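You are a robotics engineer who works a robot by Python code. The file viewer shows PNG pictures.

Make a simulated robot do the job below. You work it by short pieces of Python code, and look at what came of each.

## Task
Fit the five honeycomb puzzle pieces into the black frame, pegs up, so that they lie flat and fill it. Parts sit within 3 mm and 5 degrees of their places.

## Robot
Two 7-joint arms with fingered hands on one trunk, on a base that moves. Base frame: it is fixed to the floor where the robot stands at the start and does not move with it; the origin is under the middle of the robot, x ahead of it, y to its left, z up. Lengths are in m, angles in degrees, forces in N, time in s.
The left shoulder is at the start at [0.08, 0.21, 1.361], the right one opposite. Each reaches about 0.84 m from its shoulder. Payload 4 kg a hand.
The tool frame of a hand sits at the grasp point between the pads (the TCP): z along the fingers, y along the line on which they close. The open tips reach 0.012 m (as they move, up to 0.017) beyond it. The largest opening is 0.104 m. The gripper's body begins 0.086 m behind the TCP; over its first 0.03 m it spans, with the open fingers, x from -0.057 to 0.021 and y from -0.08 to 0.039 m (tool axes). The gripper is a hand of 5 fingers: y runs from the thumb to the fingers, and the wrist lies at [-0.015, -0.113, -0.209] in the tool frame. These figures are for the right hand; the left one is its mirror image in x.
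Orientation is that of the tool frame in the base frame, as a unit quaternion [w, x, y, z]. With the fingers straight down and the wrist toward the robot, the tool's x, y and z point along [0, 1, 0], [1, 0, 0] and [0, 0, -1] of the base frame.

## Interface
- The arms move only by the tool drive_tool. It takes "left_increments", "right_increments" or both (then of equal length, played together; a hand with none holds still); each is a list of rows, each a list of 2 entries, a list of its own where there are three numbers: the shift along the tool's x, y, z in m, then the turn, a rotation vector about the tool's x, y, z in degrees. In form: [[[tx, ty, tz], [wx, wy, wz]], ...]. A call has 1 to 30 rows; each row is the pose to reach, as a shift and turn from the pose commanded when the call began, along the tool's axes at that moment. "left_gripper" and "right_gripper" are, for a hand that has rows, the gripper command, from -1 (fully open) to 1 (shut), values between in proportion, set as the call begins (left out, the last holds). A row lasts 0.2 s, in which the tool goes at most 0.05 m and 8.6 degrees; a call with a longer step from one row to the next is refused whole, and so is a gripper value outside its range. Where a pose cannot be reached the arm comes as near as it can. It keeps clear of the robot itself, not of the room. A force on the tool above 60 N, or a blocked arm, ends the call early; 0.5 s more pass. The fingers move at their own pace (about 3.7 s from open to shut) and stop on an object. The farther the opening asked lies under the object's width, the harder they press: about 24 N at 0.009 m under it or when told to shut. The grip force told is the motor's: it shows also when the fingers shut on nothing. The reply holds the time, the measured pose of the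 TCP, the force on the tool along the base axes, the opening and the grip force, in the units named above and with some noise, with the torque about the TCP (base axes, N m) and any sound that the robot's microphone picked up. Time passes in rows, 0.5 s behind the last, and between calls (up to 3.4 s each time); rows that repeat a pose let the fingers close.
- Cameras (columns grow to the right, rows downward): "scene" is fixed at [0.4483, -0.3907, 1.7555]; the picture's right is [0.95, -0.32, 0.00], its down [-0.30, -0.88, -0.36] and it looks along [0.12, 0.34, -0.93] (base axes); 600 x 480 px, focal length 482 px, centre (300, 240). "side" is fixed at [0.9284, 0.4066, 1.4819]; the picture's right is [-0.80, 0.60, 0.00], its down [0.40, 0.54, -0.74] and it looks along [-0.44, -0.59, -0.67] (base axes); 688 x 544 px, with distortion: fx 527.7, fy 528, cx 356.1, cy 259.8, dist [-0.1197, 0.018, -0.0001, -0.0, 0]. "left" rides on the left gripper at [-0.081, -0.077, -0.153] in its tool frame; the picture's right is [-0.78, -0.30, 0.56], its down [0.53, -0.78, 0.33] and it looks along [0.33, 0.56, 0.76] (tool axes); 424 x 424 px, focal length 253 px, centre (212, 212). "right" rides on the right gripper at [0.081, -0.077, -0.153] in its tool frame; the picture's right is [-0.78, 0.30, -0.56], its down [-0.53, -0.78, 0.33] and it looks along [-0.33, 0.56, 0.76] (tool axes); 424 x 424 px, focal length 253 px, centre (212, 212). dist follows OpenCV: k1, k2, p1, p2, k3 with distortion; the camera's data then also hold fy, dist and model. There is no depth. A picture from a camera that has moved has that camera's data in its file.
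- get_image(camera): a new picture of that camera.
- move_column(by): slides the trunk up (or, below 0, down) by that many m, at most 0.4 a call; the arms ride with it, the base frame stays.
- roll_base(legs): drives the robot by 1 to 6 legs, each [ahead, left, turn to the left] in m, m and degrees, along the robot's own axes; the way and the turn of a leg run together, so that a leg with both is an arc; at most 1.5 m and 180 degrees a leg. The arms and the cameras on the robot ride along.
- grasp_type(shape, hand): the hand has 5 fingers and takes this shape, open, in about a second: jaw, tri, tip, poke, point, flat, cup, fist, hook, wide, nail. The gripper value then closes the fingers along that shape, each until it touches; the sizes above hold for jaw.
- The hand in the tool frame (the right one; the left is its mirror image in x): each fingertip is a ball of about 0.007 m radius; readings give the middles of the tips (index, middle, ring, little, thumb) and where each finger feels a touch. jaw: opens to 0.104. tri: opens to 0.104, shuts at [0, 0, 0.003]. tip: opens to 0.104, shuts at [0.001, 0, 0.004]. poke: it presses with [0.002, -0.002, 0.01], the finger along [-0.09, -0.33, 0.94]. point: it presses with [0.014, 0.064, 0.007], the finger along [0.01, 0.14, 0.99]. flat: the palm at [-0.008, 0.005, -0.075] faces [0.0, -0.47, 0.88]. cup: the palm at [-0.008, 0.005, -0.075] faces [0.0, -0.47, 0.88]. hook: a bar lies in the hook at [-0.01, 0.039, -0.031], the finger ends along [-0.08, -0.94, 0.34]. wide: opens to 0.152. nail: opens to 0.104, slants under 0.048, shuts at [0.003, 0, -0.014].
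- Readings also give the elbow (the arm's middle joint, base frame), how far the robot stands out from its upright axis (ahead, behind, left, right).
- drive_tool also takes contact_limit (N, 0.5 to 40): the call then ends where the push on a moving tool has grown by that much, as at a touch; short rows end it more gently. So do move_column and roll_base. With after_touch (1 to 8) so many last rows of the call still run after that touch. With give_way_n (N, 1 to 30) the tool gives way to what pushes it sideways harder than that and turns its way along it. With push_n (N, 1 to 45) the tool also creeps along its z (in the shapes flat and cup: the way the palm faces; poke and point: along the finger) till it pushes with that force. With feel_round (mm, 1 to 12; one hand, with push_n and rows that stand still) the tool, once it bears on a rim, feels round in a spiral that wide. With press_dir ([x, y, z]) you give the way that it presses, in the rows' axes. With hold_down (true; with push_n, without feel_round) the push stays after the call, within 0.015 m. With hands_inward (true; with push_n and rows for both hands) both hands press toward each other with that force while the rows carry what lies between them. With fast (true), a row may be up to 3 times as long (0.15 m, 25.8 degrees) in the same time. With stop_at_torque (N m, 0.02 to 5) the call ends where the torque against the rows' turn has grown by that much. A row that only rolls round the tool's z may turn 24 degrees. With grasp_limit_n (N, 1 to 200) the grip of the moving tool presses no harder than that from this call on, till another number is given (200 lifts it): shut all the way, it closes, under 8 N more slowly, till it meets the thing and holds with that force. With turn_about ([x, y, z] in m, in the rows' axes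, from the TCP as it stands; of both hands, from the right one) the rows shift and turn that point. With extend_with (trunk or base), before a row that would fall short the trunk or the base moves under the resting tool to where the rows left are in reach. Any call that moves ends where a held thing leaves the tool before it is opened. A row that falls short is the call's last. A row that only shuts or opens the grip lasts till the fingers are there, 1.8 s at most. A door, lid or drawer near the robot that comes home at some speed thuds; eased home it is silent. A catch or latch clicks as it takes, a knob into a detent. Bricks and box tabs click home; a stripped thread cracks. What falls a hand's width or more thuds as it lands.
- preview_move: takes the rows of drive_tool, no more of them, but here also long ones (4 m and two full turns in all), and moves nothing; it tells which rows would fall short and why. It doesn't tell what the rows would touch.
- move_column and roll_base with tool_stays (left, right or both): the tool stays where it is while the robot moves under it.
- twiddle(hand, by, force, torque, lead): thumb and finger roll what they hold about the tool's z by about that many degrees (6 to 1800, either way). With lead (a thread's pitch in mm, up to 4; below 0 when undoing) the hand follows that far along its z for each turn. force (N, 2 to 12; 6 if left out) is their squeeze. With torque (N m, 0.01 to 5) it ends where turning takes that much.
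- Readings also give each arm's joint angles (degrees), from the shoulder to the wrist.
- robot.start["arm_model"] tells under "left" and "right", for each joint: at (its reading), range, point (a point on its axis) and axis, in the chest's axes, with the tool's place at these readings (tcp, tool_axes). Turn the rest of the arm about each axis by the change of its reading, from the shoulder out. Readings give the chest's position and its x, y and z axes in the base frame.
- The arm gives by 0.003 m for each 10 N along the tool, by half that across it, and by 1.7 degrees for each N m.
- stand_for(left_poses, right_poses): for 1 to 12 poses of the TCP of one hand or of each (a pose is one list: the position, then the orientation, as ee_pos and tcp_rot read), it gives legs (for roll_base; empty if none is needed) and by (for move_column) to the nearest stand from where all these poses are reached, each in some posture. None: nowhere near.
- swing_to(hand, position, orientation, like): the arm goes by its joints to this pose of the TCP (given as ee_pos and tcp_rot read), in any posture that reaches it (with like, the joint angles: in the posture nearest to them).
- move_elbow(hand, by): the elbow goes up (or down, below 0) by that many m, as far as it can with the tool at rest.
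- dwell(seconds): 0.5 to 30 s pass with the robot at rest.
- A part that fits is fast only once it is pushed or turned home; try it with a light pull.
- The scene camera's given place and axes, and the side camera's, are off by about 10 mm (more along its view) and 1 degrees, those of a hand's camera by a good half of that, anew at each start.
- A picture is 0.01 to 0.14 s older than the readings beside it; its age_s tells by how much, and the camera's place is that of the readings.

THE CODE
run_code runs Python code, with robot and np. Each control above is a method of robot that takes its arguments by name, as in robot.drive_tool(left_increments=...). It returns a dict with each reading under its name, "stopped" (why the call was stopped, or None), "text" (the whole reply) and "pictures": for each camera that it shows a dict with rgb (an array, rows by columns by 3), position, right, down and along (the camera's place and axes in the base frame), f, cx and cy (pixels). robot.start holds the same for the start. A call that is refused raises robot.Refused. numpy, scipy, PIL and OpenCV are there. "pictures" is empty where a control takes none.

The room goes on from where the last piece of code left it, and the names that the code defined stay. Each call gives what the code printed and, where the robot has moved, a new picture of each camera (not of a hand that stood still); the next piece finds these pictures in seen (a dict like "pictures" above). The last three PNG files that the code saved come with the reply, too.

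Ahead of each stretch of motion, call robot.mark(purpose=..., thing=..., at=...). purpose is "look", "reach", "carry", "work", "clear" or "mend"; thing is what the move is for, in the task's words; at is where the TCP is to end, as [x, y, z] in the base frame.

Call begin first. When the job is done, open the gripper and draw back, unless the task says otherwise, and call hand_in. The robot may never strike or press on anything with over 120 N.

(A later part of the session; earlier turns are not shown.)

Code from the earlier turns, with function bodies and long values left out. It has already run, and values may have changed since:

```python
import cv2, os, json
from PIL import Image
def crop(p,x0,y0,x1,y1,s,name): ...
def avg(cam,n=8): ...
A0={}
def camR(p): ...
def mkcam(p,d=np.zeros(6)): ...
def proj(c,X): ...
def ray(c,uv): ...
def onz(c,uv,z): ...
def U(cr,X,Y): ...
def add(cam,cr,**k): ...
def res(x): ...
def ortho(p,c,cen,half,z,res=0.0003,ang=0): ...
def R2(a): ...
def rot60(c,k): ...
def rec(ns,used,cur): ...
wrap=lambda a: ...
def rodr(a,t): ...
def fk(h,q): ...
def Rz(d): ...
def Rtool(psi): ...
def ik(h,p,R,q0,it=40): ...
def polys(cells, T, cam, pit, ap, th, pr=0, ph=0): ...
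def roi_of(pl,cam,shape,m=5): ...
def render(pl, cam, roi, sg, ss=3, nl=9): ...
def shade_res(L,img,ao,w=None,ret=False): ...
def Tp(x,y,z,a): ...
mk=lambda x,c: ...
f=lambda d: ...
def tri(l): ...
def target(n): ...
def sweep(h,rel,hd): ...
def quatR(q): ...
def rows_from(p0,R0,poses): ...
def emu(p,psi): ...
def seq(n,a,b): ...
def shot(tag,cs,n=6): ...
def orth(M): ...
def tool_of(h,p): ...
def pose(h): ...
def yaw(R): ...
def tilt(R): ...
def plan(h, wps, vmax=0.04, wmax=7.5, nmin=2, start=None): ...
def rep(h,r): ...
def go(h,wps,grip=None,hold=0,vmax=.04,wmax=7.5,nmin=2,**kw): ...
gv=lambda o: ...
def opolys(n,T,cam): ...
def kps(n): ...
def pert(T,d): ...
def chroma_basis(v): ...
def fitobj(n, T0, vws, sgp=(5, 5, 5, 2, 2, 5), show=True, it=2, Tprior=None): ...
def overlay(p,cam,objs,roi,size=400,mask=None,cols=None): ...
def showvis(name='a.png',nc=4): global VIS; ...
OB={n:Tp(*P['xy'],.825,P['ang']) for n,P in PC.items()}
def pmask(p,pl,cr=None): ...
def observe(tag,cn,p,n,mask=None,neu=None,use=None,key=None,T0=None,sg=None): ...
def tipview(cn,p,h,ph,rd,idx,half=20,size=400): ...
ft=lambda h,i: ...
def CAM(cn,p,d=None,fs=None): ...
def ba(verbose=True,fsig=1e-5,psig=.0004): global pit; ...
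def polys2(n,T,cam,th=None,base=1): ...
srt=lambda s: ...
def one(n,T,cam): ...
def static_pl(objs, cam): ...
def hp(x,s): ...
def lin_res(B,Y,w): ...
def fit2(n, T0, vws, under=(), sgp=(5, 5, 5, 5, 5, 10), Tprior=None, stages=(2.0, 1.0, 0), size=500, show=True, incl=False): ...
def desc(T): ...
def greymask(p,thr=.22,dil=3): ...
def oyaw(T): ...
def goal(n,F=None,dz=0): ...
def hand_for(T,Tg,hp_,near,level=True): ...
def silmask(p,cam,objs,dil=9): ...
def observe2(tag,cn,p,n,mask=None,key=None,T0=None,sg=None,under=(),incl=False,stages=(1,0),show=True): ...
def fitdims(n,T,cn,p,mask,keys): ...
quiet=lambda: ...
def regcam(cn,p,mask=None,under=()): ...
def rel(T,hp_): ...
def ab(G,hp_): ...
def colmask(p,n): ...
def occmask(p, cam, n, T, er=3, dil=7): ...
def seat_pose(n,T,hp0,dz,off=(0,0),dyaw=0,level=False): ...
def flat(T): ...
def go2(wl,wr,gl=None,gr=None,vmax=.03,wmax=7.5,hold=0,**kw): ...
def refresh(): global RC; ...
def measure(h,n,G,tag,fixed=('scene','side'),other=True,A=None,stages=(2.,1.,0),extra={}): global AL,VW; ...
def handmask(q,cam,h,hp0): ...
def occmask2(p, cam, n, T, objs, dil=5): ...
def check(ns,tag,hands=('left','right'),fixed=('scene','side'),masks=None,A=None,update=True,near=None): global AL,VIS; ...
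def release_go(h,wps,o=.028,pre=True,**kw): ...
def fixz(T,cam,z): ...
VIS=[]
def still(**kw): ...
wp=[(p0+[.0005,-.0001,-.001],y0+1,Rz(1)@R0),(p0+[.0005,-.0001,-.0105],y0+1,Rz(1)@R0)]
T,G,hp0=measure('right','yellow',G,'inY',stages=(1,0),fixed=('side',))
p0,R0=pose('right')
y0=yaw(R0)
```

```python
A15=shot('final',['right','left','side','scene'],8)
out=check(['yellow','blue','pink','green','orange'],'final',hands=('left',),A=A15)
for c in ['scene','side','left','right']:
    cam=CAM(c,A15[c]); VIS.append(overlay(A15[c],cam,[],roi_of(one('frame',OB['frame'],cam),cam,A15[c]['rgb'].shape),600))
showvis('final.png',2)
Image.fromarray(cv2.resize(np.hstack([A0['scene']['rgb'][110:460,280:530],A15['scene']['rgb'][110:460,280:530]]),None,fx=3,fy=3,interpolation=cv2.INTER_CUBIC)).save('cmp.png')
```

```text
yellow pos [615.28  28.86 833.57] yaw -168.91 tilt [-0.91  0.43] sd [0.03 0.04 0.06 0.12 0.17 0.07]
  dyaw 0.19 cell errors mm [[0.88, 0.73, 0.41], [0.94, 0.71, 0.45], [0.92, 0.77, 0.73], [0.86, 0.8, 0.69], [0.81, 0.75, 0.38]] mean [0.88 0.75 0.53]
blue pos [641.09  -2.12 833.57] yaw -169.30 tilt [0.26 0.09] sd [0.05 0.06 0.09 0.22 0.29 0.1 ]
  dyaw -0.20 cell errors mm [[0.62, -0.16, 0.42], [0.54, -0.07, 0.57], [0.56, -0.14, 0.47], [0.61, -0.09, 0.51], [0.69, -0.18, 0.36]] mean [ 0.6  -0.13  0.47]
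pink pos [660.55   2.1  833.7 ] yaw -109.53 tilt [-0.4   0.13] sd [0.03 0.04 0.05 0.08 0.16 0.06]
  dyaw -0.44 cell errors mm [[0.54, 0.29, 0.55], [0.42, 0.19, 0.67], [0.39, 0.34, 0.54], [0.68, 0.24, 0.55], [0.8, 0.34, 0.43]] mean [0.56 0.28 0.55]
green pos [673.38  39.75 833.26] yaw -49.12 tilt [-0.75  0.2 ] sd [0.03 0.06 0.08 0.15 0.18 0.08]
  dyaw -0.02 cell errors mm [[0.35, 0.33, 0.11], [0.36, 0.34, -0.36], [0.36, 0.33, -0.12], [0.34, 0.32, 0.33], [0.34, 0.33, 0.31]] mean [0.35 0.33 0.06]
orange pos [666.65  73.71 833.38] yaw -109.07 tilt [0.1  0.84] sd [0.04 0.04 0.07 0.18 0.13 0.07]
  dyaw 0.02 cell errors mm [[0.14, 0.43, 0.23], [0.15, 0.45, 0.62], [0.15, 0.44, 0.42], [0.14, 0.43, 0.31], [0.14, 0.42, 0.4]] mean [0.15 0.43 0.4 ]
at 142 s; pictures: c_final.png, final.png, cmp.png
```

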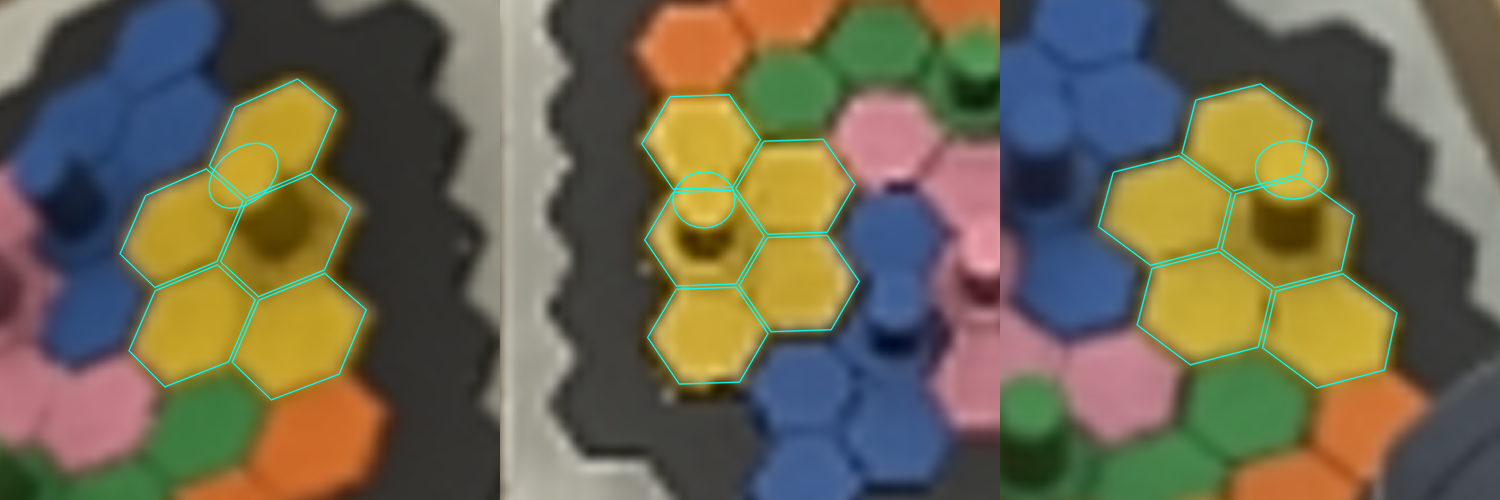

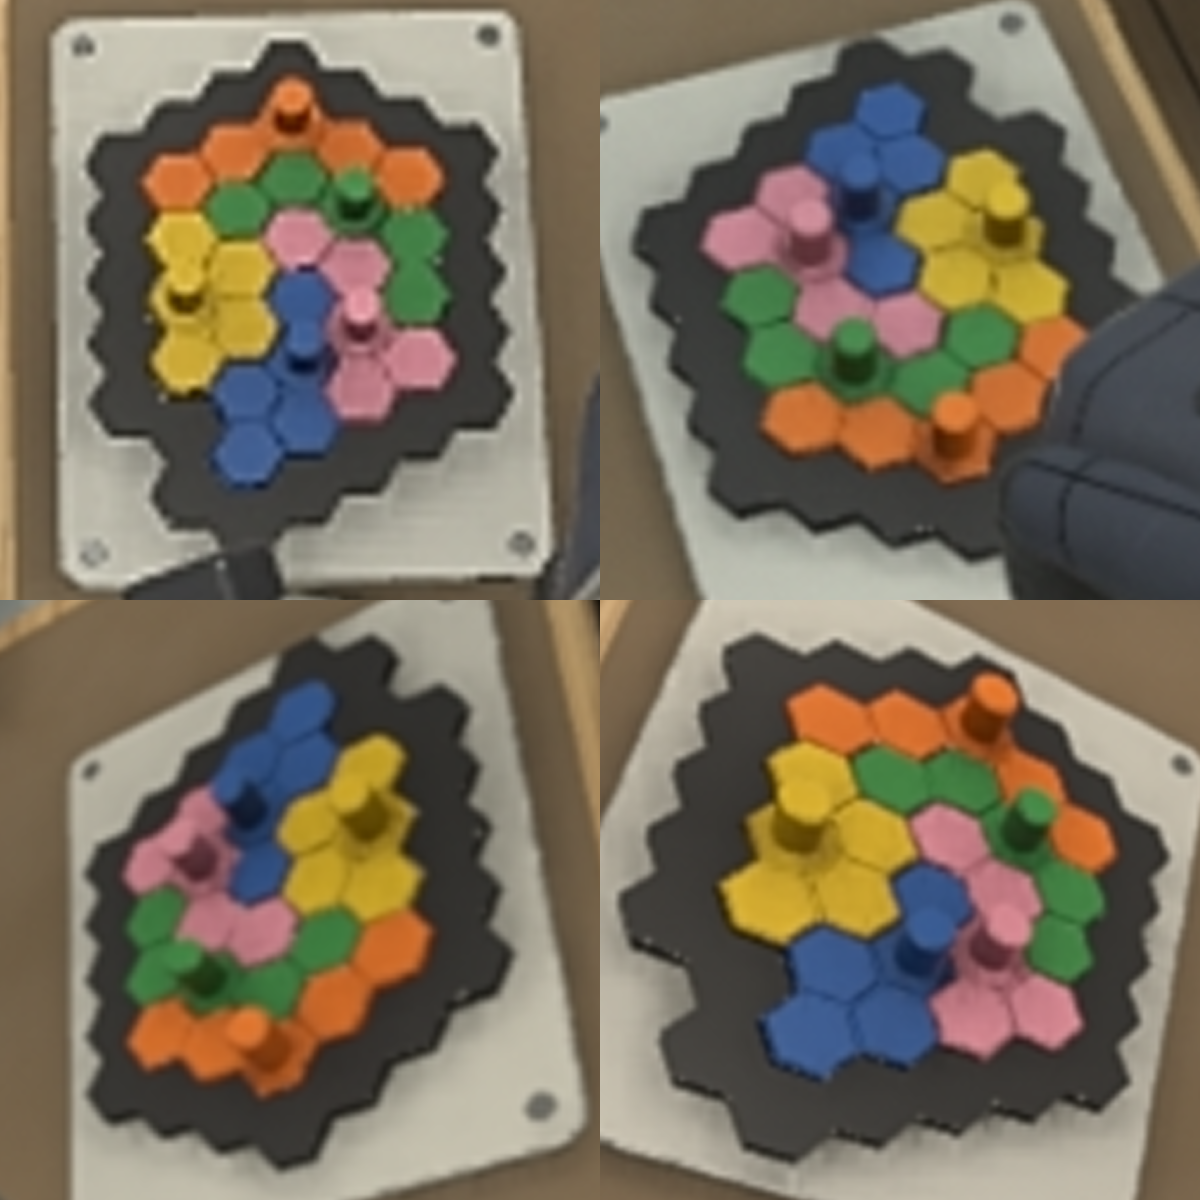

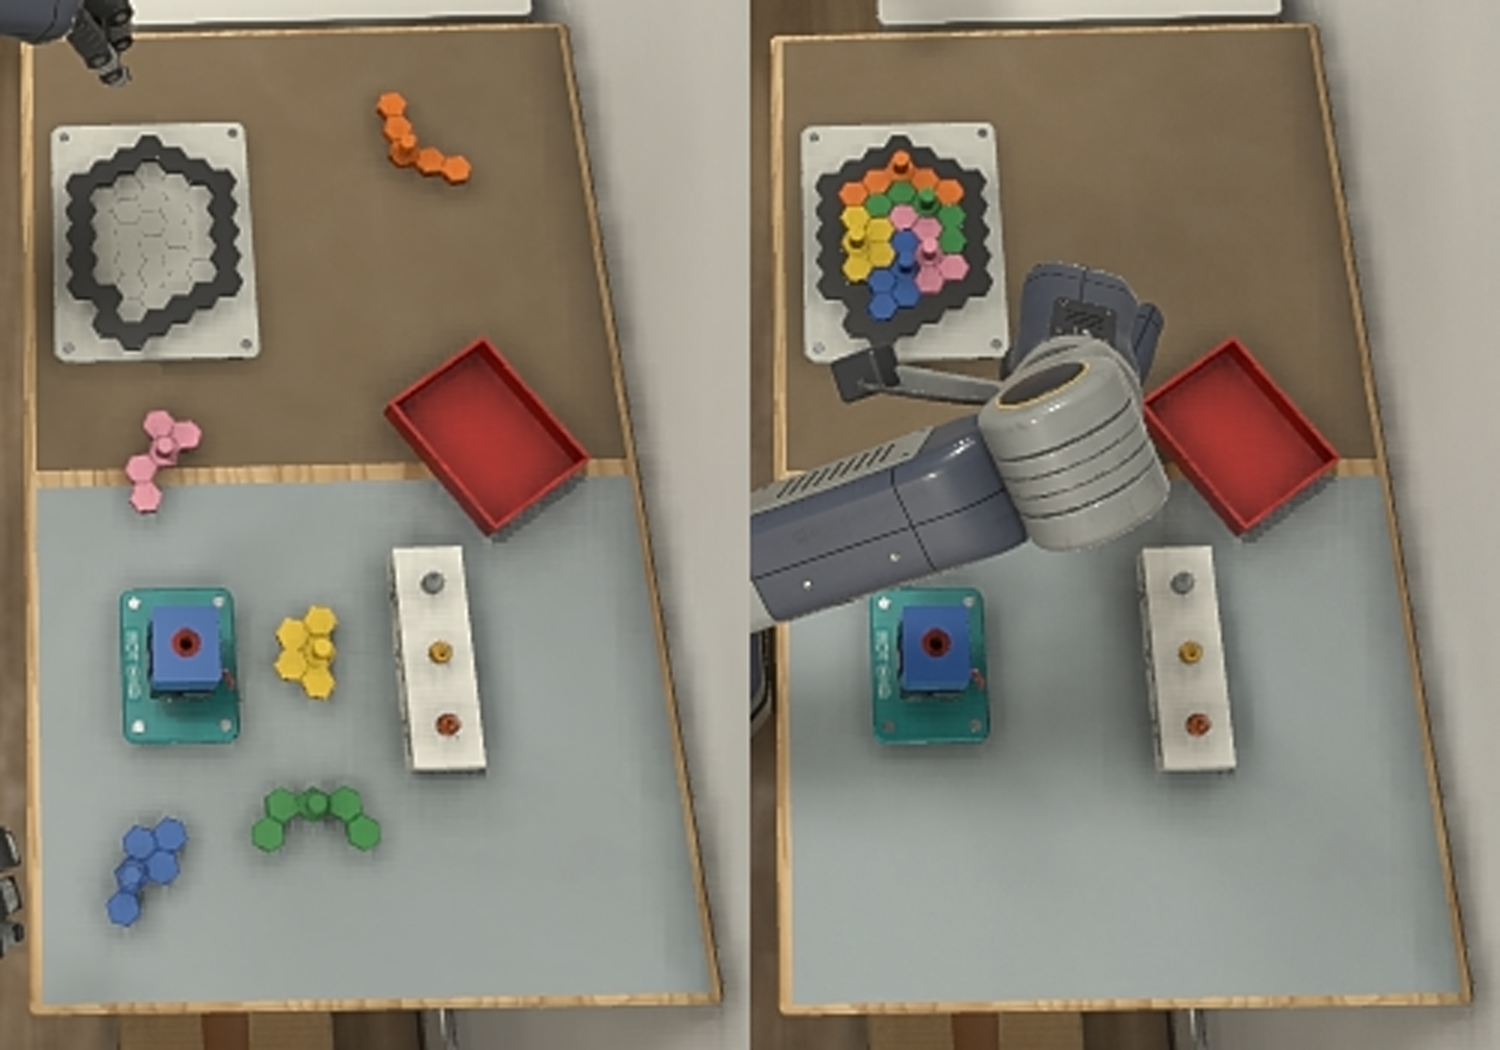

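```python
robot.mark(purpose='clear',thing='honeycomb puzzle pieces',at=[.64,-.18,.99])
r=go2([([.68,.225,.96],-75)],[([.64,-.18,.99],40)],gl=-1,gr=-1,vmax=.015,wmax=4)
```

```text
6 rows
t 144.9 stop None | pos [0.6811 0.2244 0.9592] yaw -75.23 tilt [-0.07  0.04] F [0.0, 0.1, 0.4] open 0.0909 grip 0.0
  tips [-0.0011, 0.0577, 0.0019] [0.0002, -0.0591, 0.0009] q [70.3, 23.6, -37.0, 100.1, 56.1, -111.4, -70.7]
   left joints allow a turn about the tool's z of [150.0, -140.0]
   right joints allow a turn about the tool's z of [240.0, -180.0]
t 144.9 stop None | pos [ 0.6415 -0.18    0.9916] yaw 40.17 tilt [0.01 0.18] F [-0.1, 0.5, 0.0] open 0.092 grip 0.1
  tips [0.0007, 0.0576, 0.0016] [0.0006, -0.0596, 0.002] q [-13.7, 20.4, 10.4, 107.4, 25.5, -101.6, -40.9]
   left joints allow a turn about the tool's z of [150.0, -140.0]
   right joints allow a turn about the tool's z of [240.0, -180.0]
at 145 s; pictures: scene, right, left, side
```

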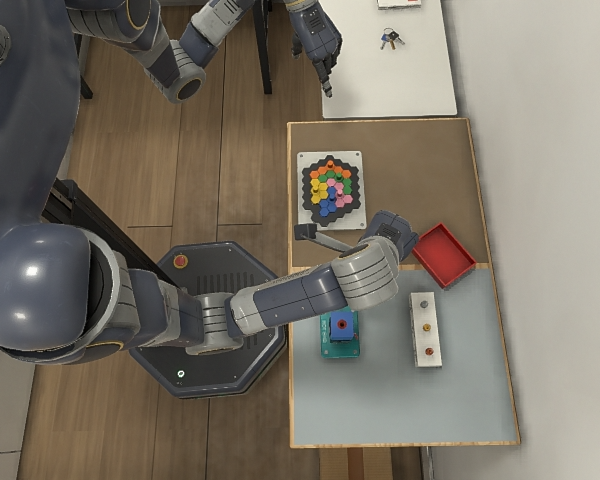

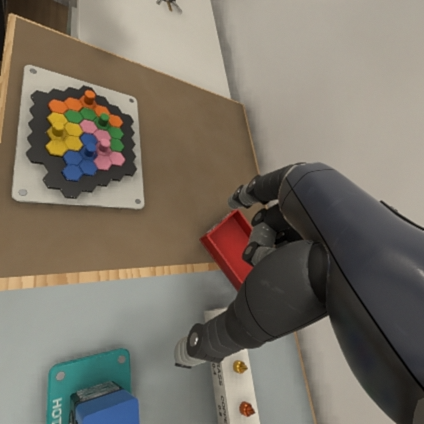

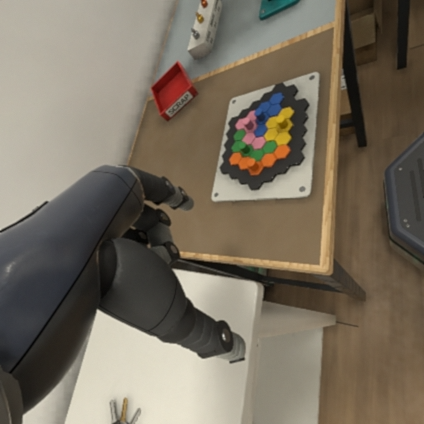

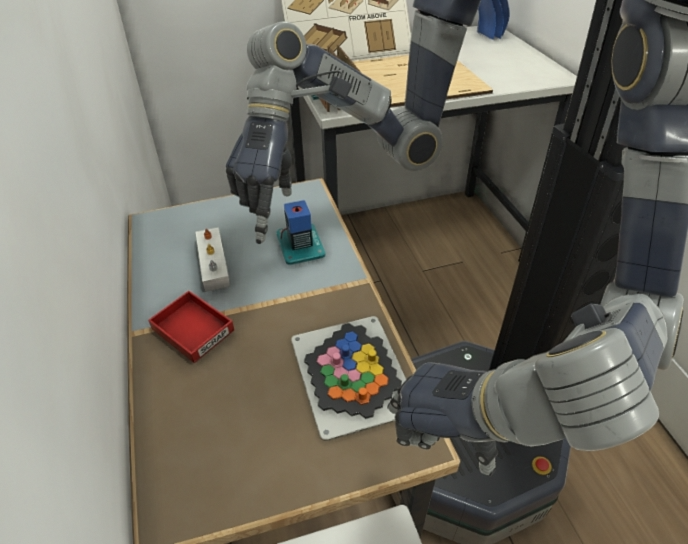

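Request:
hand_in()

```text
Handed in.
```

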